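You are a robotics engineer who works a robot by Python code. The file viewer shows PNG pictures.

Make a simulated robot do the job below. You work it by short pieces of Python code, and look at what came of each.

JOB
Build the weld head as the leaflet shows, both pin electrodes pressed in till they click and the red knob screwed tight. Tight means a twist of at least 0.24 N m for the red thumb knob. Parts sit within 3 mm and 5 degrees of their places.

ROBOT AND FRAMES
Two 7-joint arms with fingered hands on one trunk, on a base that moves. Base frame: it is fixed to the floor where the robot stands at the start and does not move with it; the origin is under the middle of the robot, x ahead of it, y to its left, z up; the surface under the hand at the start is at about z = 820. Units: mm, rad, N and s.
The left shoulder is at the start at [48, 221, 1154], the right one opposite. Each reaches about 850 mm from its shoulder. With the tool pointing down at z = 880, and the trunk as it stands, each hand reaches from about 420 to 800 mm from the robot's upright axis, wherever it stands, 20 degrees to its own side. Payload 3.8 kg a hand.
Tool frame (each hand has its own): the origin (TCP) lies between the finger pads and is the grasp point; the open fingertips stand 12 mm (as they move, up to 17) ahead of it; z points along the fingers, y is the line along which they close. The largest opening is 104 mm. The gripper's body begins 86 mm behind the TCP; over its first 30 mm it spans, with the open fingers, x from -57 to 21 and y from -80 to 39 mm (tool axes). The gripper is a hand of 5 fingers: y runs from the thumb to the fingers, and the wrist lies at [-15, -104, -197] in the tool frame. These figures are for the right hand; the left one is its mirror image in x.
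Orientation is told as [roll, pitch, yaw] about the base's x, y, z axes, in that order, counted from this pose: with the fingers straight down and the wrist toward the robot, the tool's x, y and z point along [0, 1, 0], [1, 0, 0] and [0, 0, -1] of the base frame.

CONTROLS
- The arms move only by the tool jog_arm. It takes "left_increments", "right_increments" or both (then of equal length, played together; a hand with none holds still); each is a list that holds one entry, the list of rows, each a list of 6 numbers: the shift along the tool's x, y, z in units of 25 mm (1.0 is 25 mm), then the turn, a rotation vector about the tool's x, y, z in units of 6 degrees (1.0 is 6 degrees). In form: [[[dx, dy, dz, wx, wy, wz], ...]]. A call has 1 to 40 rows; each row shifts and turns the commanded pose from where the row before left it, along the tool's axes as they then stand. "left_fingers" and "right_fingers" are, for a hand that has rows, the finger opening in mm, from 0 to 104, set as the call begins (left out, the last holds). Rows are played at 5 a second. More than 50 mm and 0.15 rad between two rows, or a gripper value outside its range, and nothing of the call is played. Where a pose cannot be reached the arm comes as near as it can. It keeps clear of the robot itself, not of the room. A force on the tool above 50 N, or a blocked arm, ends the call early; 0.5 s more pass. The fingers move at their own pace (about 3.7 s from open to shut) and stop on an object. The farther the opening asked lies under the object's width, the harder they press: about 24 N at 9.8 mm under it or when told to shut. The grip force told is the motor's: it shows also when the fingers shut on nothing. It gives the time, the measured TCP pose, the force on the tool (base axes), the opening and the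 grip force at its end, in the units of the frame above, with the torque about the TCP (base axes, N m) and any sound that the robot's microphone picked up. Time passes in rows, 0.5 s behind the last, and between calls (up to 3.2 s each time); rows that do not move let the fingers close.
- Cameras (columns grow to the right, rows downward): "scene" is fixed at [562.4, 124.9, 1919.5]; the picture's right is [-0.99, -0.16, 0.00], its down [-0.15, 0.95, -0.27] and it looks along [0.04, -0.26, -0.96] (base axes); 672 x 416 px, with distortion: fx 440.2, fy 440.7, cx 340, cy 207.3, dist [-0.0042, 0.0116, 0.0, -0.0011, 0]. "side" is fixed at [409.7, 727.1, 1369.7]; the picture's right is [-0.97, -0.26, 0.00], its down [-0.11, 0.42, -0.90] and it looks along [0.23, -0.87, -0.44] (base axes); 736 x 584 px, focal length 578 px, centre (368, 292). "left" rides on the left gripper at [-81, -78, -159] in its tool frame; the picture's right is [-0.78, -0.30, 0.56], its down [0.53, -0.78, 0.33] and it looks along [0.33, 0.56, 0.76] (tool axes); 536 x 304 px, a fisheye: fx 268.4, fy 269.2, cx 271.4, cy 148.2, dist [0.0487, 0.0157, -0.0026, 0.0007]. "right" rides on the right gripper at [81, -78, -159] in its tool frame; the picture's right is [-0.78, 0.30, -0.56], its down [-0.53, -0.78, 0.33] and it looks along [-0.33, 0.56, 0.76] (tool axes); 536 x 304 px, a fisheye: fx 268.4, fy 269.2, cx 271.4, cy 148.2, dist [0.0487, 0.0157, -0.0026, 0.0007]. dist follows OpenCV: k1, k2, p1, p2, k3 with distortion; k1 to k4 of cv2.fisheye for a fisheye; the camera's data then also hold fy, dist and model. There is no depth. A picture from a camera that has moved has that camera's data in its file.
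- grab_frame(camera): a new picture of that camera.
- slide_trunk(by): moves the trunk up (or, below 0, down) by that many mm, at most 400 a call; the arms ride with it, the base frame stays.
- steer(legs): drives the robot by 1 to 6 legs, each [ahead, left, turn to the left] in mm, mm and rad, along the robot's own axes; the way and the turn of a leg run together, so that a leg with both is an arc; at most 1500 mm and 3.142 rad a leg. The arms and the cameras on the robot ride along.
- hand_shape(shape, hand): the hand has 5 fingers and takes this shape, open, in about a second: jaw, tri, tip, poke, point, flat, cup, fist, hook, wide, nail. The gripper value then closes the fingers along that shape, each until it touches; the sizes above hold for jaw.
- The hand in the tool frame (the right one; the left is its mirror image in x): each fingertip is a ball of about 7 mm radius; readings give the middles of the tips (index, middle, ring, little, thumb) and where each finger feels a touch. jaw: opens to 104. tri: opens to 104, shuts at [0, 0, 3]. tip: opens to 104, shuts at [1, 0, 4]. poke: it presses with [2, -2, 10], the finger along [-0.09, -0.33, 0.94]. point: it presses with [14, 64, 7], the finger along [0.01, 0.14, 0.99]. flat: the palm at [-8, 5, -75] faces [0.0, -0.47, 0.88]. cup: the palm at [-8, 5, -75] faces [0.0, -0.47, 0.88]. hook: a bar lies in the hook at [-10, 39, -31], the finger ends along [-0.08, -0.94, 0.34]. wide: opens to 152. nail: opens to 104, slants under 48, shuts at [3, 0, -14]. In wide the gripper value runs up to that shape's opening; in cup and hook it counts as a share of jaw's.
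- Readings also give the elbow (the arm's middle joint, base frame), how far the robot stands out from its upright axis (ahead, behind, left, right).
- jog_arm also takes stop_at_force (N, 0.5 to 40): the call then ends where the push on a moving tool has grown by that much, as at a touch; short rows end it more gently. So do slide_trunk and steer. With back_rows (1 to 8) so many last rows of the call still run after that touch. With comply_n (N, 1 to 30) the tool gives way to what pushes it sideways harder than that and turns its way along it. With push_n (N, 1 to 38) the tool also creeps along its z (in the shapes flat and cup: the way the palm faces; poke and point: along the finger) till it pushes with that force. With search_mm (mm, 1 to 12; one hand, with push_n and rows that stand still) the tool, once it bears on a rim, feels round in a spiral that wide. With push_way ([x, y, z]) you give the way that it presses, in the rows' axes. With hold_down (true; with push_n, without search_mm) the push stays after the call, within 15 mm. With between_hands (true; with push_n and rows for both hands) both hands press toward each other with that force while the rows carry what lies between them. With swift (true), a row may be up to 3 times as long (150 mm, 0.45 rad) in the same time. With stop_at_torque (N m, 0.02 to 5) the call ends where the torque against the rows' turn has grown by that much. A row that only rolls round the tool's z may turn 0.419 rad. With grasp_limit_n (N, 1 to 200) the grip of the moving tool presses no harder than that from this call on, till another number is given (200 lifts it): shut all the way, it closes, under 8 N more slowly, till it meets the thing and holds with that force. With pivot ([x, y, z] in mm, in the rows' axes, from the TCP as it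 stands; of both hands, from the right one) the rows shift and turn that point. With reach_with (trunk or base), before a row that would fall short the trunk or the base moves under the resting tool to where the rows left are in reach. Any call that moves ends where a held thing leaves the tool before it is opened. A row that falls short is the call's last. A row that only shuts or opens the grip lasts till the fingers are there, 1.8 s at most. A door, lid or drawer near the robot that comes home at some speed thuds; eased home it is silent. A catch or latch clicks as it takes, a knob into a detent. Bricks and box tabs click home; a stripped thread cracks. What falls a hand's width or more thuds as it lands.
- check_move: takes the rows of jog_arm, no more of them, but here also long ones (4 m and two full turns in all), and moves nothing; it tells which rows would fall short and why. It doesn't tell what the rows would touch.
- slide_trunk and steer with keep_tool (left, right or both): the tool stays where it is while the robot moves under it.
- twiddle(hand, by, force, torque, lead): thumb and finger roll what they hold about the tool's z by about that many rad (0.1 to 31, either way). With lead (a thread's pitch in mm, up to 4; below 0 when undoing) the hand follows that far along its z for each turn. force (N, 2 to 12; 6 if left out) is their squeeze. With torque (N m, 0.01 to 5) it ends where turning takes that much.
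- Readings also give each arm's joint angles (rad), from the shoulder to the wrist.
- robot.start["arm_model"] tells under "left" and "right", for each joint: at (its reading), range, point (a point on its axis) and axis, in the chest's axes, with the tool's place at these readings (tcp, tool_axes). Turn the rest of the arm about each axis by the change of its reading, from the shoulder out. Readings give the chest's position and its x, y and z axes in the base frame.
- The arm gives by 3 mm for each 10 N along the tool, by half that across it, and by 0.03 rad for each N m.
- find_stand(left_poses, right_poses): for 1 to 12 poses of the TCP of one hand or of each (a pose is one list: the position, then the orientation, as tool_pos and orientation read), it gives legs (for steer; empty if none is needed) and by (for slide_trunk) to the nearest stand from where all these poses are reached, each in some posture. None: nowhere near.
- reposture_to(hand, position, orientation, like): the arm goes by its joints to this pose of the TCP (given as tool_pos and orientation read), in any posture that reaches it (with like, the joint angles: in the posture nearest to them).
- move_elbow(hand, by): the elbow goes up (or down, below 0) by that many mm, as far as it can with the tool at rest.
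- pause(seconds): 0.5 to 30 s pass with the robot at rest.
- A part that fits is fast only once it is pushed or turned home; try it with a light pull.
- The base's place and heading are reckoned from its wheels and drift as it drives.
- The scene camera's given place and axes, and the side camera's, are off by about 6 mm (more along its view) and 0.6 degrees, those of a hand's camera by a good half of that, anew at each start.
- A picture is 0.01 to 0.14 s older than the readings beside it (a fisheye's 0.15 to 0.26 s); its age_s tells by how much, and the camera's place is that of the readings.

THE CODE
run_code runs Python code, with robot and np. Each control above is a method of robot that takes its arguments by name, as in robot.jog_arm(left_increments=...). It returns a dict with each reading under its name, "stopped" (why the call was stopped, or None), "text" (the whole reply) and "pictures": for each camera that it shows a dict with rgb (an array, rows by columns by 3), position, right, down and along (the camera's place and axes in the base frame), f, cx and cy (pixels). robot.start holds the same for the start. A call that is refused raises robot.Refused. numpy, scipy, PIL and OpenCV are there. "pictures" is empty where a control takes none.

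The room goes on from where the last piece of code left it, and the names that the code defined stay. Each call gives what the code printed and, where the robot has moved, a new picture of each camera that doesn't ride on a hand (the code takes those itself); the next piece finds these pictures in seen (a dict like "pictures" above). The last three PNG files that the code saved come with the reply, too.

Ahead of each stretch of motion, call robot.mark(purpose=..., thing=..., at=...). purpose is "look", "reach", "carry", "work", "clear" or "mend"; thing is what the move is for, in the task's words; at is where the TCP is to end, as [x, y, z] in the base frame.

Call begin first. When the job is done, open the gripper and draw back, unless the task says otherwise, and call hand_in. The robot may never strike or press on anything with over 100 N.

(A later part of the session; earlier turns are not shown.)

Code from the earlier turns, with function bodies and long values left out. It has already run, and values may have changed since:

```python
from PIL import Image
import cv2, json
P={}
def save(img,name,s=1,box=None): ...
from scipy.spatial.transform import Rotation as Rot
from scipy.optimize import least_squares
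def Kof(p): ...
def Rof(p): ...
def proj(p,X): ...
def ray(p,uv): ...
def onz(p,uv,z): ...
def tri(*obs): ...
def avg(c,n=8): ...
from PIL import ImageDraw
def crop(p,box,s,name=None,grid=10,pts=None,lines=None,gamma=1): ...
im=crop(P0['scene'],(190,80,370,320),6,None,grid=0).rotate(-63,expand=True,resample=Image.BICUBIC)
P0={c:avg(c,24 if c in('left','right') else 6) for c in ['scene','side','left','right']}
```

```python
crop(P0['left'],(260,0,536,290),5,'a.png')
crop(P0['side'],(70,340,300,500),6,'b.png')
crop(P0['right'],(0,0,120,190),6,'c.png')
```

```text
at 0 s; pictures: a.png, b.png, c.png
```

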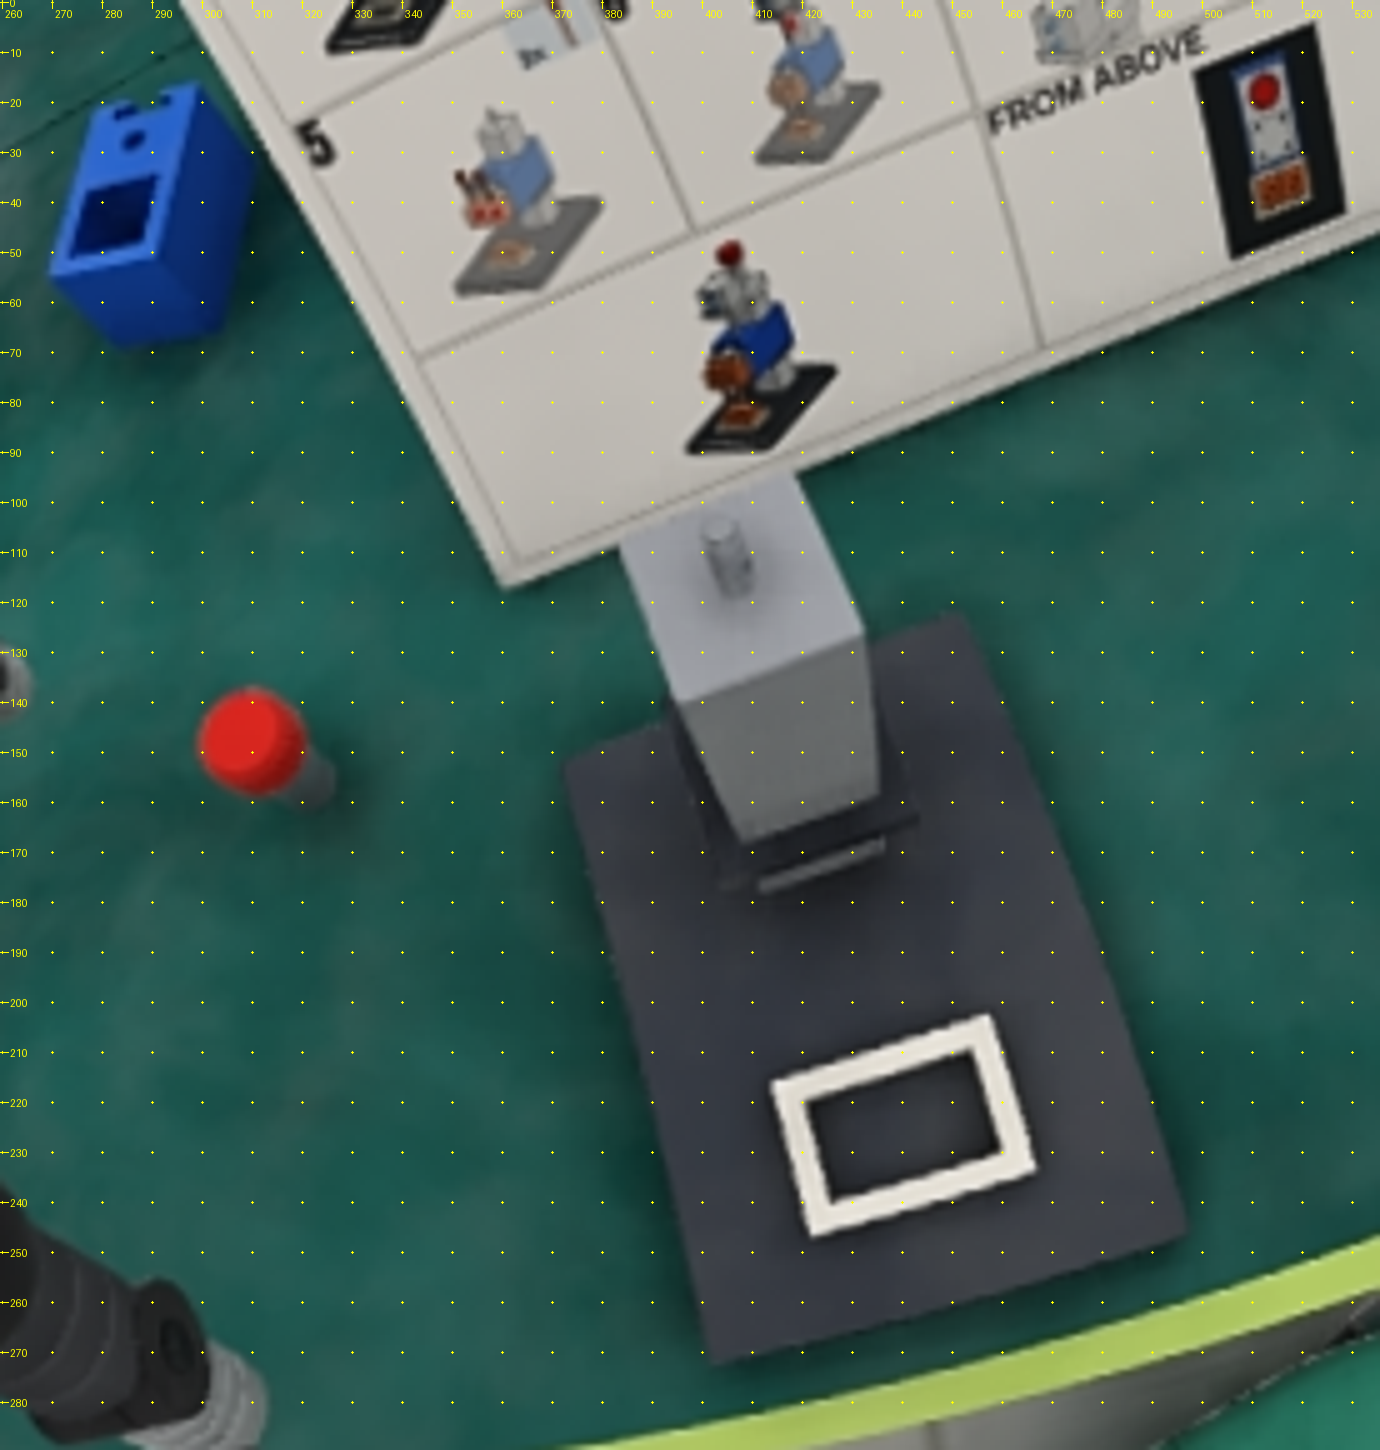

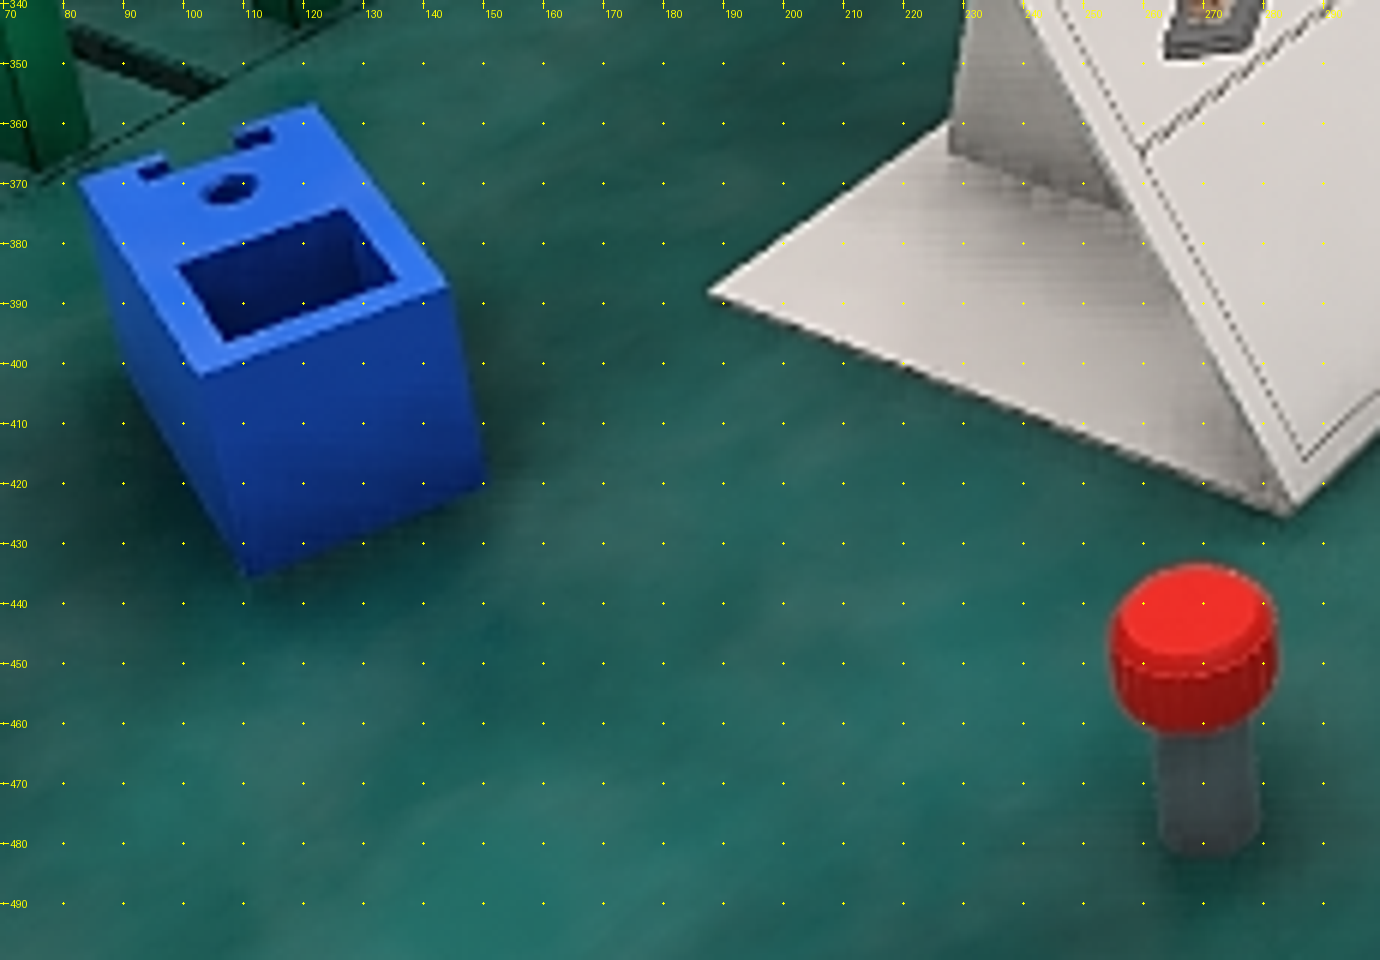

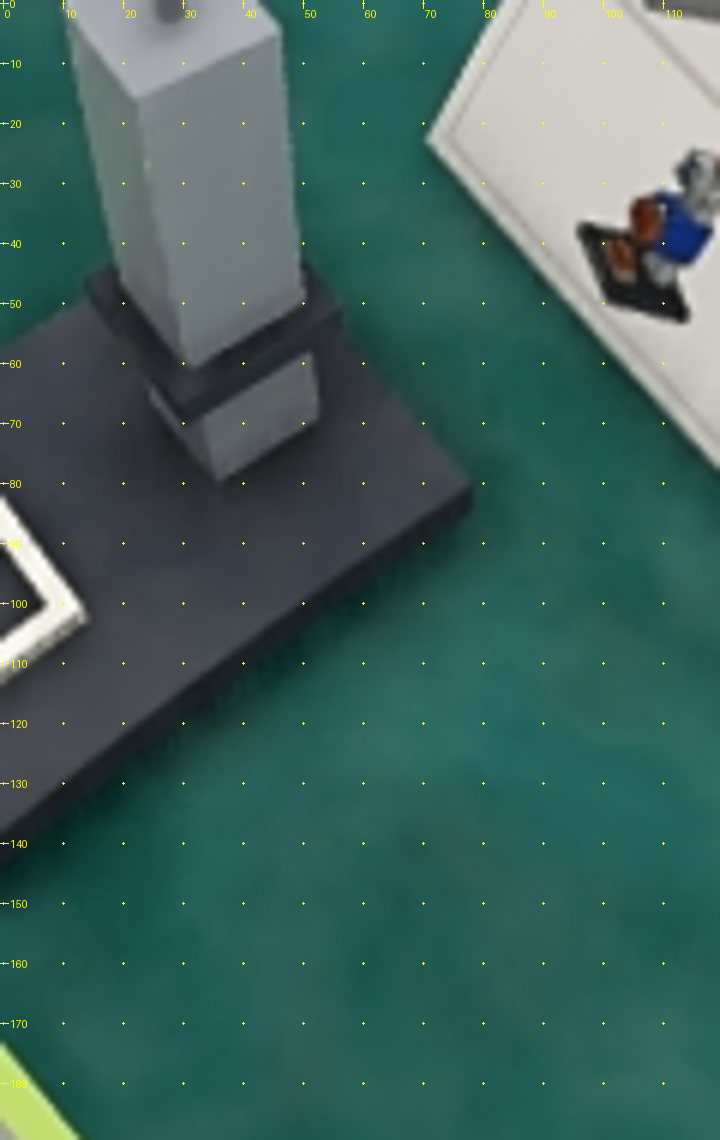

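```python
def cv(box,s): return lambda X,Y:(box[0]+X/s-.5,box[1]+Y/s-.5)
sa=cv((260,60),7); sb=cv((140,250),5); ra=cv((120,90),6); db=cv((320,220),5); rc=cv((60,0),6); la=cv((260,0),5); d2=cv((70,340),6); r3=cv((0,0),6); d0=cv((170,160),5)
OB={
'pl_FR':dict(scene=sb(1010,85),left=la(960,607),right=r3(473,484)),
'pl_FL':dict(scene=sb(902,350),left=la(562,764),side=db(54,1060)),
'pl_NR':dict(scene=sb(1377,236),left=la(1190,1230),side=db(878,992)),
'pl_NL':dict(scene=sb(1281,514),left=la(712,1366),side=db(713,1297)),
'fr_FR':dict(scene=sb(1212,249),left=la(990,1013),side=db(594,961)),
'fr_NR':dict(scene=sb(1301,286),left=la(1037,1168),side=db(743,1008)),
'fr_NL':dict(scene=sb(1252,417),left=la(811,1237),side=db(659,1149)),
'fr_FL':dict(scene=sb(1161,378),left=la(770,1082),side=db(500,1096)),
'co_FR':dict(scene=sb(1017,165),left=la(793,470)),
'co_NR':dict(scene=sb(1105,202),left=la(864,630),side=db(414,466),right=r3(138,97)),
'co_NL':dict(scene=sb(1069,290),left=la(677,703),side=db(347,521)),
'co_FL':dict(scene=sb(981,254),left=la(618,541),side=db(217,489)),
'stud':dict(scene=sb(1042,224),left=la(719,528),side=db(316,391)),
'lf_BL':dict(scene=sb(756,297),left=la(503,591),side=d2(1298,508),right=r3(426,138)),
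'lf_BR':dict(scene=sa(671,701),side=db(440,440),right=ra(482,427)),
'lf_TR':dict(scene=sa(229,204),side=d0(860,66),right=rc(1522,331)),
'lf_TL':dict(scene=sb(310,112),side=d0(76,398)),
'bl_1':dict(scene=sb(67,236),side=d2(78,182),left=la(100,106)),
'bl_2':dict(scene=sb(165,149),side=d2(315,102),left=la(198,82)),
'bl_3':dict(scene=sb(304,309),side=d2(448,285),left=la(158,255)),
'bl_4':dict(scene=sb(206,399),side=d2(201,377),left=la(49,274)),
'bl_3b':dict(scene=sb(337,315),side=d2(489,484),left=la(220,331)),
'bl_4b':dict(side=d2(248,579),left=la(118,348)),
'knob':dict(scene=sb(745,523),side=d2(1195,609),left=la(242,733)),
'rk_FL':dict(scene=sa(1030,809),side=db(771,413),right=ra(217,686)),
'rk_NL':dict(scene=sa(1134,846),side=db(876,435),right=ra(119,797)),
'rk_NR':dict(scene=sa(1235,582),side=db(961,325),right=ra(430,1064)),
'rk_FR':dict(scene=sa(1134,545),side=db(862,305),right=ra(514,949)),
'rk_NLb':dict(scene=sa(1110,894),side=db(863,567),right=ra(98,812)),
'rk_FLb':dict(scene=sa(1009,856),side=db(762,543)),
'pin1':dict(scene=sa(1116,742),side=db(850,334),right=ra(257,797)),
'pin2':dict(scene=sa(1173,596),side=db(898,275),right=ra(432,947)),
'cy_hole':dict(scene=sa(574,352),side=db(372,180),right=ra(874,395)),
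'cy_sFL':dict(scene=sa(642,371),side=db(427,127),right=ra(855,397)),
'cy_sNL':dict(scene=sa(714,398),side=db(488,137),right=ra(811,458)),
'cy_sNR':dict(scene=sa(744,331),side=db(516,117),right=ra(874,521)),
'cy_sFR':dict(scene=sa(672,305),side=db(455,106),right=ra(917,459)),
'st_NL':dict(scene=sa(731,601),side=db(499,401),right=ra(565,536)),
'st_NR':dict(scene=sa(806,429),side=db(571,333),right=ra(730,691)),
'cp_FL':dict(scene=sa(492,390),right=ra(853,304)),
'cp_FR':dict(scene=sa(549,273),right=ra(957,410),side=db(354,152)),
'cu_FR':dict(scene=sa(499,126),right=ra(1070,493)),
}
def corr(p,x):
    q=dict(p); R=Rof(p); 
    R2=Rot.from_rotvec(x[3:6]).as_matrix()@R
    q['position']=p['position']+x[:3]@R; q['right'],q['down'],q['along']=R2; return q
cams=['scene','side','left','right']
names=list(OB)
X0=np.array([tri(*[(P0[c],u) for c,u in OB[n].items()])[0] for n in names])
sig={'scene':[4,4,7,.007,.007,.007],'side':[4,4,7,.007,.007,.007],'left':[2,2,4,.004,.004,.004],'right':[2,2,4,.004,.004,.004]}
def res(x):
    r=[];X=x[24:].reshape(-1,3)
    for i,c in enumerate(cams):
        q=corr(P0[c],x[6*i:6*i+6]); r+=list(x[6*i:6*i+6]/sig[c])
        idx=[j for j,n in enumerate(names) if c in OB[n]]
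        r+=list(((proj(q,X[idx])-np.array([OB[names[j]][c] for j in idx]))/.35).ravel())
    return np.array(r)
so=least_squares(res,np.r_[np.zeros(24),X0.ravel()],loss='soft_l1',x_scale='jac')
CX={c:so.x[6*i:6*i+6] for i,c in enumerate(cams)}
for c in cams: print(c,CX[c][:3],np.degrees(CX[c][3:]))
Q0={c:corr(P0[c],CX[c]) for c in cams}
W=dict(zip(names,so.x[24:].reshape(-1,3)))
for n in names: print(n,W[n],[np.round(proj(Q0[c],W[n])[0]-u,1) for c,u in OB[n].items()])
```

```text
scene [-1.64  2.06 -4.35] [ 0.16  0.52 -0.12]
side [ 1.61 -0.85 -0.47] [-0.13  0.11  0.14]
left [-0.27 -3.28 -1.09] [ 0.42 -0.08 -0.2 ]
right [-1.86  1.44  0.76] [-0.09 -0.31  0.04]
pl_FR [592.96 -13.3  844.73] [array([-0.1, -0.2]), array([0.1, 0.3]), array([ 0.1, -0.2])]
pl_FL [624.33 120.49 843.33] [array([-0.4,  0.4]), array([ 0. , -0.4]), array([0.5, 0.1])]
pl_NR [405.45  30.47 843.77] [array([ 0.5, -0.2]), array([-0. ,  0.1]), array([-0.4,  0. ])]
pl_NL [436.33 165.04 844.5 ] [array([-0. ,  0.3]), array([ 0. , -0.3]), array([ 0.2, -0. ])]
fr_FR [484.95  49.88 853.27] [array([ 0. , -0.2]), array([-0. ,  0.1]), array([-0., -0.])]
fr_NR [441.41  60.14 853.35] [array([-0.2, -0.3]), array([0. , 0.5]), array([-0.2, -0. ])]
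fr_NL [456.11 123.39 852.39] [array([-0. , -0.1]), array([-0.1, -0. ]), array([0.1, 0. ])]
fr_FL [500.47 113.18 852.02] [array([0. , 0.2]), array([ 0. , -0.1]), array([0., 0.])]
co_FR [ 580.12   40.43 1007.03] [array([-0.,  0.]), array([ 0., -0.])]
co_NR [ 542.72   49.55 1007.17] [array([-0.3, -0.1]), array([0. , 0.2]), array([-0.5, -0.7]), array([-0.2,  0.4])]
co_NL [ 551.43   87.59 1008.1 ] [array([-0.1,  0.4]), array([ 0. , -0.2]), array([0.2, 0.1])]
co_FL [ 589.01   78.69 1007.65] [array([-0. ,  0.2]), array([ 0.1, -0.1]), array([0., 0.])]
stud [ 565.72   64.27 1032.35] [array([0.2, 0. ]), array([-0.1, -0.3]), array([0.2, 0.2])]
lf_BL [698.44 106.62 830.27] [array([-0.1,  0.3]), array([0.2, 0. ]), array([-0.1, -0.2]), array([-0.1,  0.2])]
lf_BR [ 600.84 -300.38  830.97] [array([ 0.1, -0.2]), array([0. , 0.1]), array([-0.1, -0.1])]
lf_TR [ 747.75 -335.97 1088.89] [array([0.2, 0.5]), array([-0.3, -0. ]), array([0.3, 0.1])]
lf_TL [ 845.62   70.49 1089.18] [array([ 0.2, -0.1]), array([-0.2, -0. ])]
bl_1 [1014.24  129.47  883.93] [array([-0.2, -0.3]), array([ 0.1, -0. ]), array([-0.3,  0.4])]
bl_2 [977.96  84.32 885.98] [array([0. , 0.1]), array([0. , 0.1]), array([ 0. , -0.2])]
bl_3 [897.11 144.9  884.62] [array([-0.3, -0.1]), array([0.2, 0.1]), array([-0.2,  0. ])]
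bl_4 [931.22 190.99 884.51] [array([-0.1,  0. ]), array([-0.1, -0.2]), array([0.2, 0.7])]
bl_3b [896.96 145.82 826.23] [array([ 0.7, -0. ]), array([-0.3, -0.1]), array([0.1, 0. ])]
bl_4b [931.06 191.68 825.86] [array([0. , 0.1]), array([-0.1, -0.1])]
knob [677.68 204.66 883.6 ] [array([ 0.2, -0.1]), array([-0. ,  0.1]), array([-0.1, -0.1])]
rk_FL [ 467.46 -259.75  881.02] [array([-0.4, -0.3]), array([ 0.1, -0. ]), array([-0.2,  0. ])]
rk_NL [ 428.28 -250.72  881.53] [array([0. , 0.1]), array([ 0., -0.]), array([ 0.1, -0. ])]
rk_NR [ 402.37 -357.68  881.13] [array([0.3, 0. ]), array([-0.1,  0. ]), array([ 0. , -0.1])]
rk_FR [ 441.58 -367.03  881.11] [array([-0.2, -0.2]), array([ 0.1, -0. ]), array([-0.1, -0. ])]
rk_NLb [ 428.35 -251.19  825.39] [array([-0.2, -0. ]), array([-0.3, -0.1]), array([-0.2,  0.5])]
rk_FLb [ 466.68 -260.38  824.89] [array([ 0., -0.]), array([-0.,  0.])]
pin1 [ 441.93 -279.37  907.69] [array([ 0.1, -0.3]), array([0.2, 0.2]), array([ 0. , -0.3])]
pin2 [ 428.09 -337.04  908.69] [array([ 0.2, -0.3]), array([0.1, 0.1]), array([-0. , -0.3])]
cy_hole [ 653.96 -401.49  899.71] [array([-0. ,  0.3]), array([-0.2, -0.2]), array([0. , 0.3])]
cy_sFL [ 626.12 -380.65  934.37] [array([-0., -0.]), array([-0., -0.]), array([-0.,  0.])]
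cy_sNL [ 599.16 -374.39  934.83] [array([ 0.1, -0.1]), array([-0. ,  0.1]), array([-0. , -0.1])]
cy_sNR [ 592.53 -401.22  934.64] [array([0.1, 0.1]), array([-0.1, -0.1]), array([0. , 0.1])]
cy_sFR [ 619.61 -407.64  934.53] [array([-0.1,  0. ]), array([-0. , -0.1]), array([-0. ,  0.1])]
st_NL [ 584.12 -343.87  829.63] [array([0.1, 0.1]), array([0.2, 0.2]), array([ 0.4, -0.3])]
st_NR [ 566.01 -421.04  828.13] [array([ 0. , -0.2]), array([0.3, 0.2]), array([ 0.1, -0.4])]
cp_FL [ 681.19 -382.09  899.46] [array([0. , 0.2]), array([0.1, 0. ])]
cp_FR [ 668.75 -432.84  899.03] [array([-0.2,  0. ]), array([-0.2,  0.2]), array([-0. , -0.2])]
cu_FR [ 702.9  -519.4   849.54] [array([-0. ,  0.3]), array([0.2, 0.1])]
at 0 s; pictures: none, as the robot has not moved
```

```python
S=Q0['scene'];D=Q0['side']
print('table edge',onz(S,[sb(1450,150),sb(1320,590),(503,82),(531,0)],825), onz(D,[(495,497),(393,583),(640,172)],825))
print('base front (z 250?)',onz(S,[(440,300),(450,255)],250))
print('leaflet foot',onz(D,[d2(708,292),d2(1280,517)],827))
print('collar', tri((D,db(439,778)),(Q0['right'],r3(186,398)),(Q0['left'],la(918,812))))
for z in (865,880): print('holder',z,onz(S,[sa(171,199),sa(171,158),sa(125,198),sa(103,205),sa(113,196),sa(101,243),sa(158,291),sa(218,199)],z))
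print('cu',onz(S,[sa(499,126),sa(605,184),sa(577,225),sa(473,167),sa(457,186),sa(565,246)],848))
print('legs',onz(D,[(528,535),(600,290)],0))
crop(S,(265,70,355,115),16,'a.png',grid=5,gamma=.8)
crop(Q0['right'],(268,155,305,192),24,'b.png',grid=5,gamma=.8)
crop(S,(400,140,672,416),4,'c.png',grid=20)
```

```text
table edge [[ 373.07  -17.81  825.  ]
 [ 411.67  195.95  825.  ]
 [ 227.69 -594.94  825.  ]
 [ 162.99 -879.91  825.  ]] [[  394.19   164.8    825.  ]
 [  490.41   316.12   825.  ]
 [  -24.55 -1641.42   825.  ]]
base front (z 250?) [[ 226.78  -25.11  250.  ]
 [ 205.83 -198.92  250.  ]]
leaflet foot [[886.59  60.47 827.  ]
 [702.78 107.47 827.  ]]
collar (array([533.63,  43.88, 903.64]), [array([-0.3, -0. ]), array([-0.7,  0.5]), array([-0. , -0.7])])
holder 865 [[ 820.53 -460.49  865.  ]
 [ 823.91 -477.89  865.  ]
 [ 838.13 -458.2   865.  ]
 [ 845.92 -453.95  865.  ]
 [ 842.87 -458.34  865.  ]
 [ 843.48 -437.85  865.  ]
 [ 817.95 -421.17  865.  ]
 [ 802.64 -463.26  865.  ]]
holder 880 [[ 816.89 -452.14  880.  ]
 [ 820.22 -469.3   880.  ]
 [ 834.24 -449.89  880.  ]
 [ 841.91 -445.69  880.  ]
 [ 838.91 -450.02  880.  ]
 [ 839.51 -429.82  880.  ]
 [ 814.35 -413.38  880.  ]
 [ 799.26 -454.87  880.  ]]
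cu [[ 703.13 -521.28  848.  ]
 [ 657.99 -502.41  848.  ]
 [ 666.02 -483.06  848.  ]
 [ 710.26 -501.86  848.  ]
 [ 715.07 -492.68  848.  ]
 [ 669.21 -473.35  848.  ]]
legs [[  270.16  -560.76     0.  ]
 [  -79.05 -2364.47     0.  ]]
at 0 s; pictures: a.png, b.png, c.png
```

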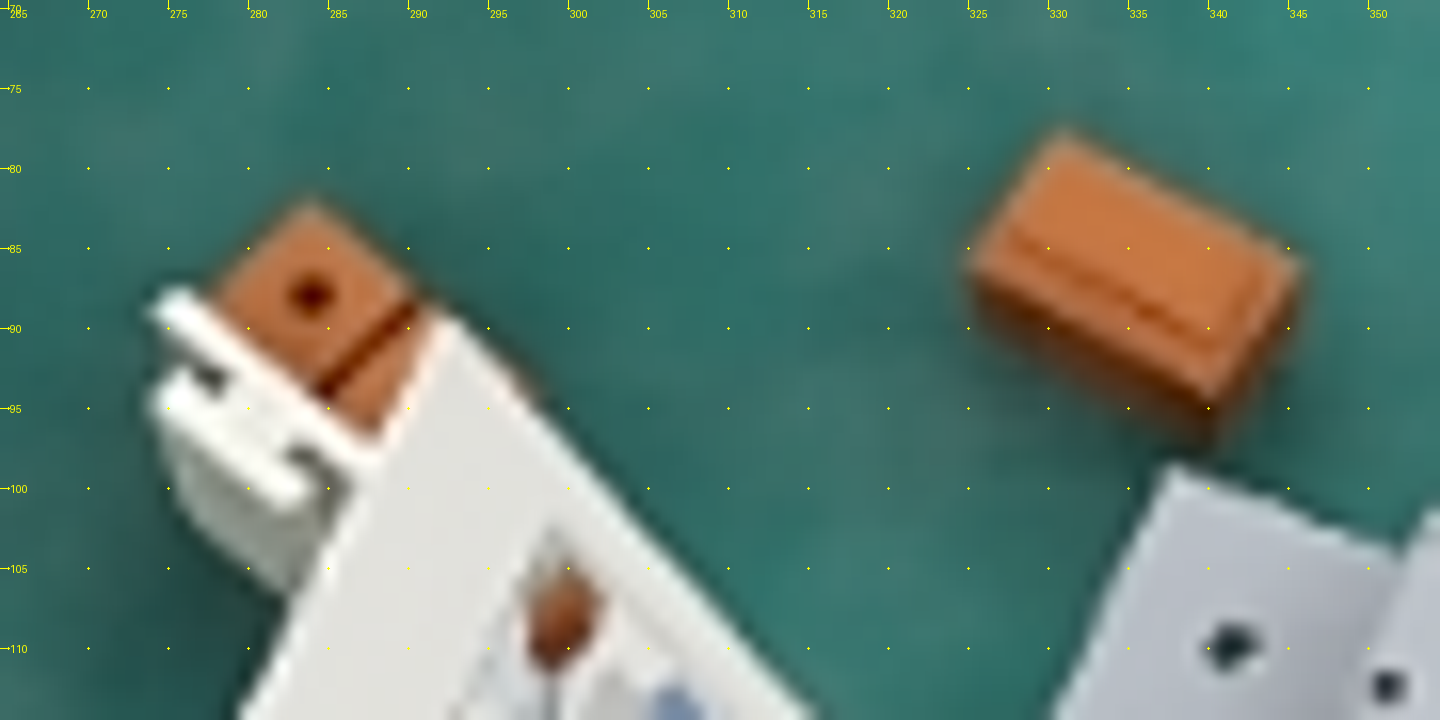

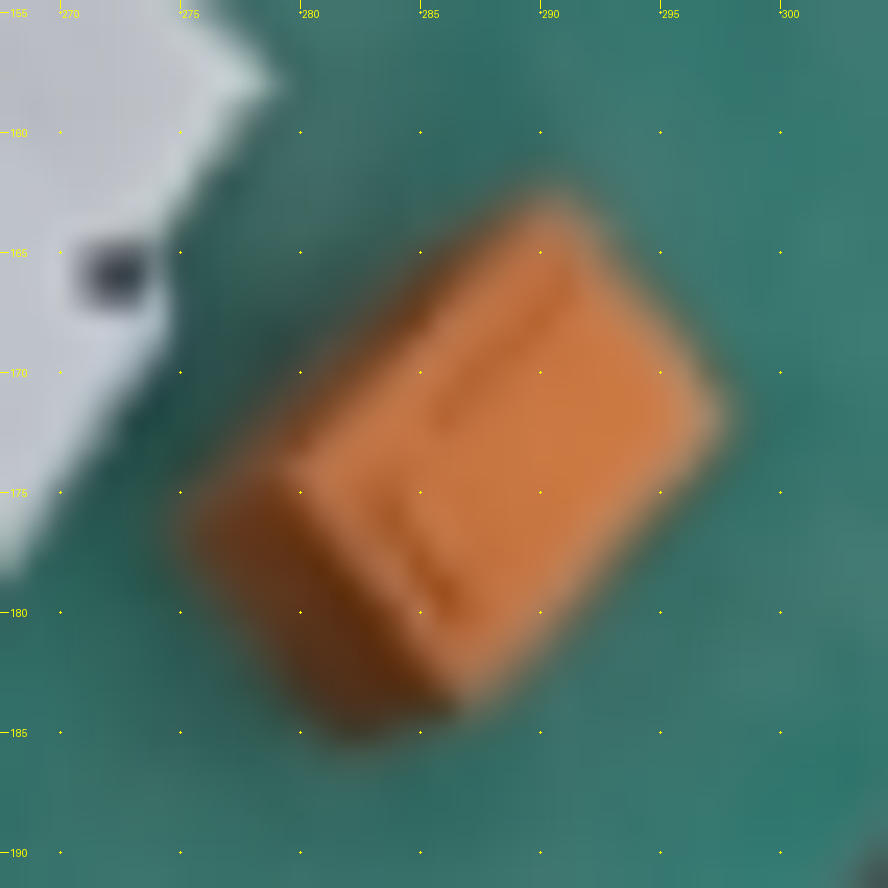

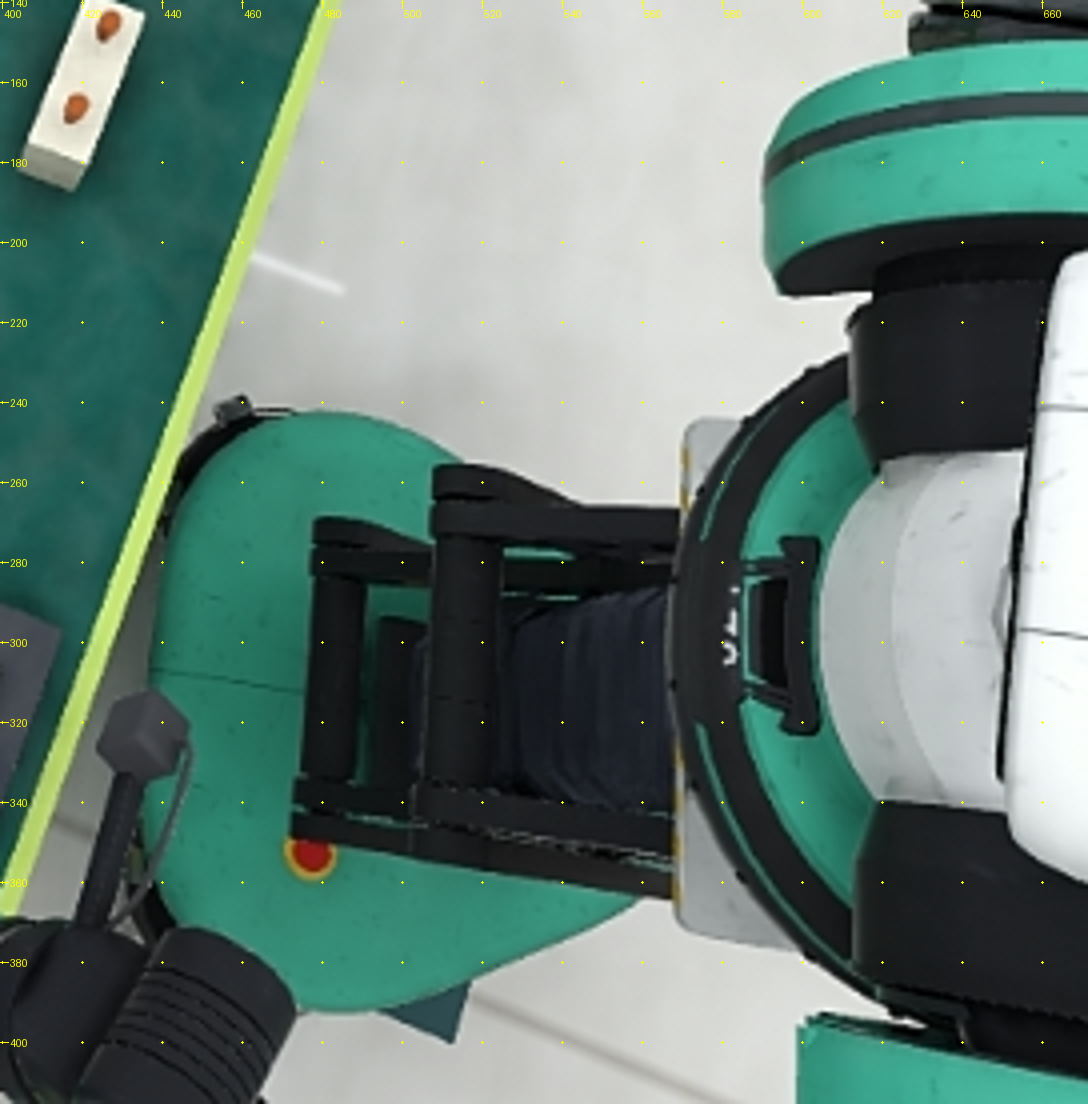

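```python
R0=np.array([[0,1,0],[1,0,0],[0,0,-1.]]).T
def o2R(o): return Rot.from_euler('xyz',o).as_matrix()@R0
def R2o(R): return Rot.from_matrix(R@R0.T).as_euler('xyz')
def YR(yaw,pitch=0,roll=0): return o2R(np.radians([roll,pitch,yaw]))
AM=robot.start['arm_model']
def fk(h,q,full=False):
    m=AM[h]; R=np.eye(3); t=np.zeros(3); pts=[];axs=[]
    for i in range(7):
        a=np.array(m['axis'][i]);a=a/np.linalg.norm(a); p=np.array(m['point'][i])
        pts.append(R@p+t);axs.append(R@a)
        Ri=cv2.Rodrigues(a*(q[i]-m['at'][i]))[0]
        t=R@(p-Ri@p)+t; R=R@Ri
    out=(R@np.array(m['tcp'])+t, R@np.array(m['tool_axes']).T)
    return out+(np.array(pts),np.array(axs)) if full else out
last=robot.start
def chest(r=None):
    r=r or last
    return np.array(r['chest position'],float),np.array(r['chest axes'],float).T
cp,cR=chest()
for h in ('left','right'):
    p,R,pts,axs=fk(h,last[h+'_joint angles'],True); print(cp+cR@p,R2o(cR@R)); print(cp+pts@cR.T)
for z in (500,700,825,950): print(z,onz(S,[(568,305),(508,305),(476,305)],z)[:,0])
def pose(p,yaw,pitch=0,roll=0): return [float(x) for x in list(p)+list(np.radians([roll,pitch,yaw]))]
def fs(**k):
    r=robot.find_stand(**k); print(r['text'])
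fs(right_poses=[pose((686,-497,840),68)])
fs(right_poses=[pose((686,-497,840),68),pose((471,87,860),-13)])
fs(right_poses=[pose((805,-443,860),57)])
fs(right_poses=[pose((805,-443,860),-33)])
fs(left_poses=[pose((955,138,870),53.5)])
fs(left_poses=[pose((955,138,870),-126.5)])
fs(right_poses=[pose((955,138,870),53.5)])
fs(left_poses=[pose((955,138,870),-36.5)])
```

```text
[ 521.65  183.51 1099.88] [-0. -0.  0.]
[[  48.47  150.7  1152.99]
 [  48.47  219.7  1152.99]
 [ 112.64  265.72 1114.88]
 [ 281.45  362.19 1045.52]
 [ 343.45  316.89 1123.01]
 [ 417.11  198.6  1297.1 ]
 [ 450.28  198.58 1253.2 ]]
[ 444.97 -303.   1166.15] [0. 0. 0.]
[[  48.47 -153.4  1152.99]
 [  48.47 -222.5  1152.99]
 [  44.98 -301.21 1191.17]
 [  63.14 -480.44 1292.3 ]
 [ 159.59 -442.98 1326.69]
 [ 340.77 -318.17 1363.54]
 [ 373.85 -318.13 1319.5 ]]
500 [-122.19   63.99  163.5 ]
700 [-25.82 134.19 219.71]
825 [ 34.4  178.07 254.85]
950 [ 94.63 221.94 289.99]
legs: [[150.0, -150.0, 0.0]]
by: -100.0
legs: [[150.0, -150.0, 0.0], [0.0, 0.0, 0.262]]
by: 0.0
legs: [[225.0, -150.0, 0.0]]
by: -100.0
legs: [[150.0, -75.0, 0.0]]
by: -100.0
legs: [[225.0, 0.0, 0.0], [0.0, 0.0, -0.524]]
by: -100.0
legs: [[225.0, 150.0, 0.0], [0.0, 0.0, -1.047]]
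by: -100.0
legs: [[225.0, 150.0, 0.0], [0.0, 0.0, 0.524]]
by: -100.0
legs: [[225.0, 0.0, 0.0], [0.0, 0.0, -0.524]]
by: -100.0
at 0 s; pictures: scene, side
```

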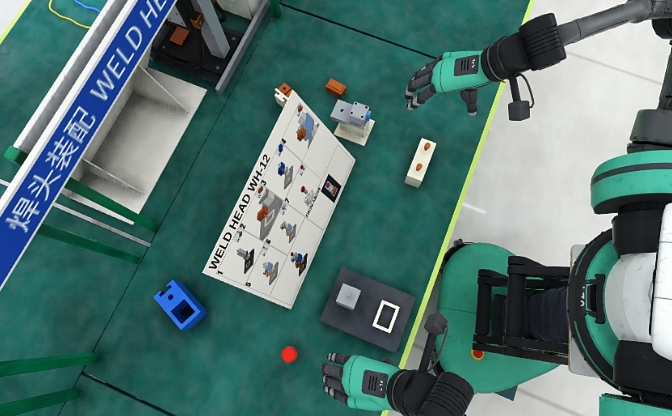

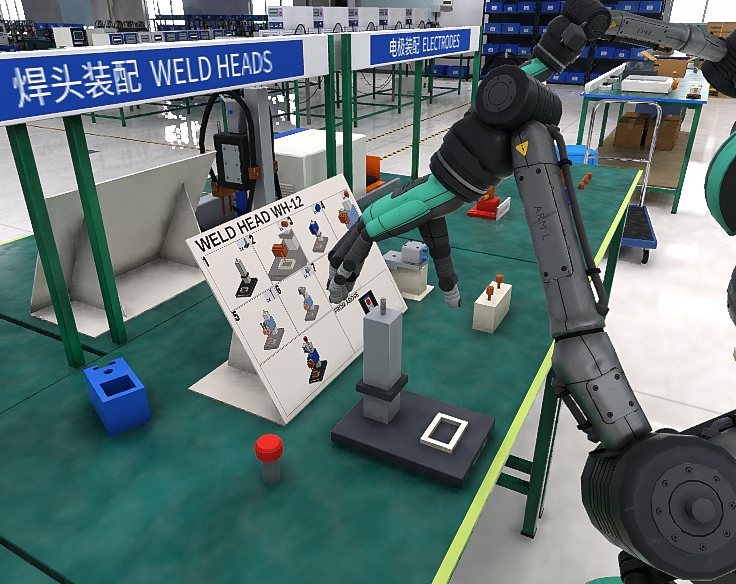

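```python
from scipy.spatial.transform import Slerp
from scipy.interpolate import PchipInterpolator, CubicSpline
def cur(h,r=None):
    r=r or last
    return np.array(r[h+'_tool_pos'],float),o2R(r[h+'_orientation'])
def rows_of(start,poses):
    p,R=start;out=[]
    for p2,R2 in poses:
        out.append([float(x) for x in np.r_[R.T@(p2-p)/25,np.degrees(Rot.from_matrix(R.T@R2).as_rotvec())/6]])
        p,R=p2,R2
    return out
def path(start,way,step=35,rstep=.125,blend=40,ease=True,minn=1):
    # polyline with rounded corners, eased ends
    Ps=[np.array(start[0],float)]+[np.array(w[0],float) for w in way]; Rs=[start[1]]+[w[1] for w in way]
    L=[max(np.linalg.norm(Ps[i+1]-Ps[i])/step,Rot.from_matrix(Rs[i].T@Rs[i+1]).magnitude()/rstep,1e-3) for i in range(len(way))]
    T=np.r_[0,np.cumsum(L)]; sl=Slerp(T,Rot.from_matrix(np.array(Rs))); Ps=np.array(Ps)
    lin=lambda t:np.array([np.interp(t,T,Ps[:,k]) for k in range(3)])
    n=max(minn,int(np.ceil(T[-1]+(1.6 if ease and T[-1]>1 else 0))))
    w=np.ones(n)
    if ease and n>=4: w[0]=w[-1]=.4; w[1]=w[-2]=.8
    ts=np.cumsum(w)/w.sum()*T[-1]; out=[]
    for t in ts:
        t=min(t,T[-1]); b=min(blend/step,t,T[-1]-t)
        out.append((lin(np.linspace(t-b,t+b,21)).mean(1),sl(t).as_matrix()))
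    return out
def chk(h,way,start=None):
    r=robot.check_move(**{h+'_increments':[rows_of(start or cur(h),[(np.array(p,float),R) for p,R in way])]}); print(r['text']); return r
r=chk('right',[((686,-497,950),YR(-22)),((686,-497,838),YR(-22)),((686,-497,980),YR(-22)),((480,-150,980),YR(40)),((471,87,900),YR(77)),((471,87,858),YR(77))])
print(r.keys())
r=chk('right',[((686,-497,950),YR(-22)),((686,-497,838),YR(-22))])
def ik(h,p,R,q0,ch=None,w=0.02):
    cp,cR=ch or chest(); pl=cR.T@(np.array(p,float)-cp); Rl=cR.T@R
    rg=np.array(AM[h]['range']); q0=np.clip(q0,rg[:,0]+1e-3,rg[:,1]-1e-3)
    def f(q):
        a,B=fk(h,q); return np.r_[(a-pl)/100,cv2.Rodrigues(B@Rl.T)[0].ravel()*2,w*(q-q0)]
    s=least_squares(f,q0,bounds=(rg[:,0],rg[:,1]),xtol=1e-4,ftol=1e-5)
    return s.x,np.linalg.norm(s.fun[:6])*100
for q4 in (.035,.2,.4,.6,.8,1,1.5,2,2.5):
    q=np.array(AM['right']['at']);q[3]=q4; _,_,pts,_=fk('right',q,True); print(q4,np.linalg.norm(pts[5]-pts[1]))
```

```text
right hand would fall short: row 2, 5, 6 (row 2: joint 1, 2 at its end (1 is at the shoulder); short by 25.0 mm and 0.0 rad; another posture of the arm reaches the last pose; with reach_with the robot looks for a place from which the rows are in reach)
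right fingertips at the last pose, as now bent (base frame): [[476.0, 145.0, 855.0], [493.0, 142.0, 854.0], [509.0, 138.0, 858.0], [524.0, 133.0, 877.0], [456.0, 29.0, 856.0]]
dict_keys(['stopped', 'text', 'right hand would fall short', 'right fingertips at the last pose, as now bent (base frame)', 'pictures'])
right hand would fall short: row 2 (row 2: joint 1, 2 at its end (1 is at the shoulder); short by 25.0 mm and 0.0 rad; another posture of the arm reaches the last pose; with reach_with the robot looks for a place from which the rows are in reach)
right fingertips at the last pose, as now bent (base frame): [[741.0, -513.0, 835.0], [735.0, -529.0, 834.0], [729.0, -545.0, 838.0], [721.0, -558.0, 857.0], [630.0, -475.0, 836.0]]
0.035 621.0256661523582
0.2 622.9043782936596
0.4 619.5206681131297
0.6 609.9679308269273
0.8 594.3426243367443
1 572.8026682835482
1.5 494.6500805053658
2 386.0131832410306
2.5 253.98679879867882
at 0 s; pictures: scene, side
```

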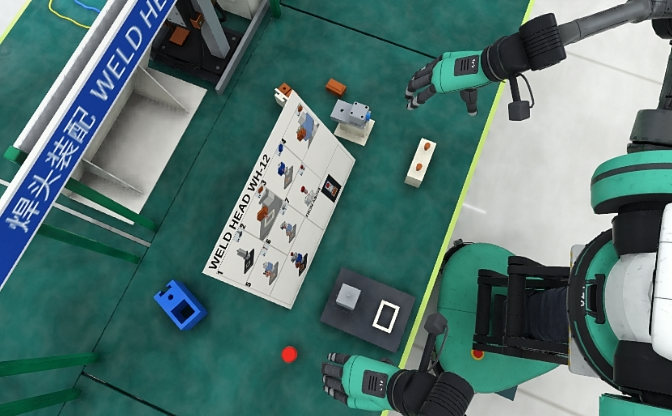

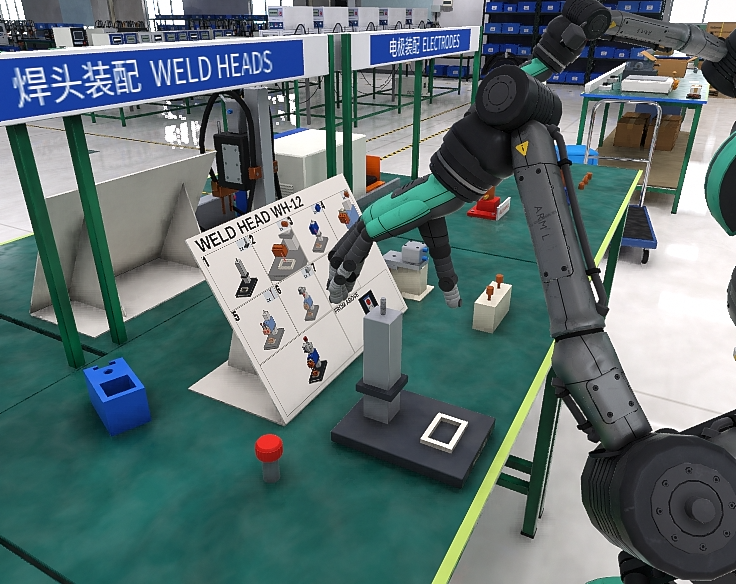

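```python
TY=np.radians(-13.2); TU=np.array([np.cos(TY),np.sin(TY),0]); TV=np.array([-np.sin(TY),np.cos(TY),0]); Z=np.array([0,0,1.])
def uv(u,v,z): return u*TU+v*TV+z*Z
def touv(p): p=np.array(p); return np.stack([p@TU,p@TV,p@Z],-1)
def Rz(a): return Rot.from_euler('z',a).as_matrix()
cp0,cR0=chest(robot.start)
def stand(x,y,hd,dz=0): 
    R=Rz(np.radians(hd)); return np.array([x,y,dz])+R@cp0,R@cR0
def margin(h,q):
    rg=np.array(AM[h]['range']); m=np.minimum(q-rg[:,0],rg[:,1]-q); m[3]=min(q[3]-.3,rg[3,1]-q[3]); return m
def ikbest(h,p,R,q0,ch=None):
    cp,cR=ch or chest(); pl=cR.T@(np.array(p,float)-cp); Rl=cR.T@R
    rg=np.array(AM[h]['range']); mid=rg.mean(1); hw=(rg[:,1]-rg[:,0])/2
    q0=np.clip(q0,rg[:,0]+1e-3,rg[:,1]-1e-3)
    def f(q):
        a,B=fk(h,q); return np.r_[(a-pl)/100,cv2.Rodrigues(B@Rl.T)[0].ravel()*2,.04*((q-mid)/hw)**3]
    s=least_squares(f,q0,bounds=(rg[:,0],rg[:,1]),xtol=1e-4,ftol=1e-4,max_nfev=60)
    return s.x,np.linalg.norm(s.fun[:6])*100
rng=np.random.default_rng(0)
def allik(h,p,R,ch=None,n=14):
    rg=np.array(AM[h]['range']); out=[]
    for i in range(n):
        q,e=ikbest(h,p,R,rng.uniform(rg[:,0],rg[:,1]),ch)
        if e<2 and not any(np.abs(q-o).max()<.5 for o in out): out.append(q)
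    out.sort(key=lambda q:-margin(h,q).min())
    c=ch or chest()
    for q in out[:4]: print('   ',q,round(margin(h,q).min(),2),'elbow',(c[0]+c[1]@fk(h,q,True)[2][3]).round())
    return out
import time;t=time.time()
for nm,p,y in [('cu above',(686,-497,930),-22),('cu',(686,-497,838),-22),('frame',(471,87,858),77),('frame-13',(471,87,858),-13),('pin',(442,-279,902),-13),('pinplace',(471,87,990),-13),('pinplace',(471,87,990),30),('cyl',(609,-391,920),77),('cylplace',(520,75,1090),77)]:
    print(nm); allik('right',p,YR(y))
print(time.time()-t)
```

```text
cu above
    [ 1.41  0.83 -1.02  0.84  0.99 -1.06  0.36] 0.54 elbow [ 259. -421. 1104.]
    [1.74 0.   1.75 0.84 1.76 0.89 2.57] 0.4 elbow [ 340. -252. 1158.]
    [ 1.6  -0.    1.46  0.84 -1.11 -1.01 -0.53] 0.4 elbow [ 339. -251. 1127.]
    [ 1.67  0.88 -1.61  0.84 -1.8   0.91 -2.7 ] 0.3 elbow [ 257. -428. 1145.]
cu
    [1.58 0.06 1.8  0.71 1.83 0.76 2.57] 0.41 elbow [ 335. -269. 1110.]
    [ 1.18  0.7  -0.72  0.71  0.79 -0.94  0.28] 0.41 elbow [ 263. -396. 1054.]
frame
    [ 1.24  0.38 -1.29  1.62  1.28 -1.04 -0.23] 0.79 elbow [ 303. -306. 1033.]
    [ 0.99  0.27 -0.98  1.62 -2.08  1.26  2.81] 0.19 elbow [ 276. -278.  976.]
    [ 2.26 -0.03 -2.57  1.62 -2.78 -0.26 -1.41] 0.0 elbow [ 309. -198. 1285.]
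frame-13
    [ 1.82  0.05 -1.95  1.67 -2.12  1.41 -1.15] 0.45 elbow [ 341. -210. 1175.]
    [ 1.62  0.11 -1.77  1.67  0.84 -1.56  1.88] 0.45 elbow [ 340. -226. 1122.]
    [ 0.52 -0.27 -0.77  1.67  2.67  1.76 -2.27] 0.13 elbow [ 173. -125.  906.]
pin
    [ 1.24  1.44 -1.28  2.34 -2.35  1.24 -1.88] 0.17 elbow [ 112. -508. 1131.]
    [ 1.03  1.43 -1.07  2.34  0.79 -1.26  1.24] 0.17 elbow [ 110. -508. 1122.]
    [-0.39  2.    0.25  2.34 -2.26  0.95 -1.59] 0.17 elbow [ 137. -486. 1248.]
    [ 0.37  1.24 -0.35  2.34  0.7  -1.41  1.07] 0.17 elbow [ 100. -495. 1057.]
pinplace
    [ 2.12  0.09 -1.84  1.72 -1.82  1.46 -1.28] 0.49 elbow [ 320. -221. 1263.]
    [ 2.04  0.11 -1.78  1.72  1.25 -1.52  1.85] 0.48 elbow [ 327. -226. 1245.]
pinplace
    [ 1.94  0.37 -1.7   1.86 -1.94  1.12 -2.04] 0.66 elbow [ 324. -300. 1216.]
    [ 1.76  0.37 -1.53  1.86  1.09 -1.26  1.04] 0.66 elbow [ 330. -302. 1170.]
cyl
    [ 1.5   0.68 -1.03  0.48  1.78 -1.62 -1.57] 0.18 elbow [ 289. -387. 1117.]
    [1.74 0.23 1.93 0.47 1.81 1.72 1.13] 0.17 elbow [ 327. -315. 1152.]
cylplace
    [ 1.76  0.31 -1.25  1.37  1.73 -1.29 -0.28] 0.71 elbow [ 334. -286. 1178.]
    [ 2.16  0.33 -1.82  1.37 -0.87  0.98  2.71] 0.3 elbow [ 308. -289. 1273.]
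3.336076259613037
at 0 s; pictures: none, as the robot has not moved
```

```python
from scipy.spatial import cKDTree
def boxpts(u0,u1,v0,v1,z0,z1,s=6):
    g=np.array(np.meshgrid(*[np.linspace(a,b,max(2,int((b-a)/s)+1)) for a,b in((u0,u1),(v0,v1),(z0,z1))])).reshape(3,-1).T
    return g[:,:1]*TU+g[:,1:2]*TV+g[:,2:]*Z
a,b=np.meshgrid(np.linspace(0,1,70),np.linspace(0,1,50));a=a.reshape(-1,1);b=b.reshape(-1,1)
OBS={'leaflet':W['lf_BL']+a*(W['lf_BR']-W['lf_BL'])+b*(W['lf_TL']-W['lf_BL']),
 'column':np.r_[boxpts(516,556,172,212,844,1008),boxpts(532,540,188,196,1008,1033),boxpts(508,564,164,220,892,904)],
 'cyl':np.r_[boxpts(652,702,-260,-222,825,935),boxpts(660,750,-268,-215,880,900)],
 'pins':np.r_[boxpts(474,514,-256,-146,825,881),boxpts(486,502,-238,-163,881,909)],
 'knob':boxpts(595,631,336,372,825,884)}
TREE={k:cKDTree(v) for k,v in OBS.items()}
def handpts(h,op=104):
    y=op/2+7
    s=np.array([[6,y,3,8],[-11,y,4,8],[-28,y,0,8],[-43,y,-19,8],[0,-y,2,8],[0,-48,-45,13],[0,-45,-90,22],[8,55,-45,12],[-45,55,-50,12],[5,20,-95,20],[-40,20,-95,20],[-17,-30,-115,42],[-15,-70,-153,45],[-15,-104,-197,50],[81,-78,-159,24],[45,-75,-155,12]],float)
    if h=='left': s[:,0]*=-1
    return s
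def clear(h,p,R,op=104,arm=None):
    s=handpts(h,op); X=p+s[:,:3]@R.T; r=s[:,3]
    if arm is not None:
        A=np.r_[np.linspace(arm[3],arm[5],8),np.linspace(arm[1],arm[3],5)]; X=np.r_[X,A]; r=np.r_[r,np.full(8,45),np.full(5,60)]
    o={k:float((t.query(X)[0]-r).min()) for k,t in TREE.items()}
    m=touv(X)[:,0]+r>350; o['table']=float((X[m,2]-r[m]).min()-825) if m.any() else 999
    return o
def minclear(L): return {k:round(min(o[k] for o in L)) for k in L[0]}
def world(h,q,ch=None):
    c=ch or chest(); p,R,pts,_=fk(h,q,True); return c[0]+c[1]@p,c[1]@R,c[0]+pts@c[1].T
q0=np.array(last['right_joint angles'])
tgt=np.array([640,-500,1010.])
q1,e=ikbest('right',tgt,YR(-22),np.array([1.41,.83,-1.02,.84,.99,-1.06,.36]));print(q1,e)
for t in np.linspace(0,1,9):
    p,R,arm=world('right',q0+(q1-q0)*t); print(p.round(),R[:,2],arm[3].round(),minclear([clear('right',p,R,arm=arm)]))
```

```text
[ 1.56  1.06 -1.17  1.15  1.11 -1.21  0.46] 0.011376088214534235
[ 445. -303. 1166.] [-0.  0. -1.] [  63. -480. 1292.] {'leaflet': 240, 'column': 371, 'cyl': 238, 'pins': 250, 'knob': 575, 'table': 329}
[ 483. -274. 1230.] [ 0.17  0.71 -0.69] [  51. -497. 1257.] {'leaflet': 238, 'column': 387, 'cyl': 274, 'pins': 302, 'knob': 591, 'table': 374}
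[ 523. -312. 1329.] [0.38 0.92 0.06] [  50. -508. 1221.] {'leaflet': 255, 'column': 450, 'cyl': 320, 'pins': 358, 'knob': 650, 'table': 420}
[ 557. -421. 1392.] [0.52 0.49 0.7 ] [  61. -514. 1186.] {'leaflet': 281, 'column': 522, 'cyl': 349, 'pins': 379, 'knob': 723, 'table': 387}
[ 588. -550. 1375.] [ 0.57 -0.24  0.79] [  82. -514. 1157.] {'leaflet': 305, 'column': 522, 'cyl': 354, 'pins': 351, 'knob': 723, 'table': 337}
[ 619. -636. 1282.] [ 0.55 -0.77  0.32] [ 111. -509. 1137.] {'leaflet': 293, 'column': 522, 'cyl': 279, 'pins': 319, 'knob': 723, 'table': 296}
[ 644. -645. 1161.] [ 0.45 -0.82 -0.36] [ 145. -498. 1127.] {'leaflet': 257, 'column': 522, 'cyl': 201, 'pins': 255, 'knob': 723, 'table': 275}
[ 653. -588. 1062.] [ 0.25 -0.47 -0.85] [ 181. -483. 1128.] {'leaflet': 198, 'column': 474, 'cyl': 183, 'pins': 249, 'knob': 662, 'table': 209}
[ 640. -500. 1010.] [ 0. -0. -1.] [ 215. -464. 1141.] {'leaflet': 156, 'column': 441, 'cyl': 94, 'pins': 213, 'knob': 628, 'table': 173}
at 0 s; pictures: none, as the robot has not moved
```

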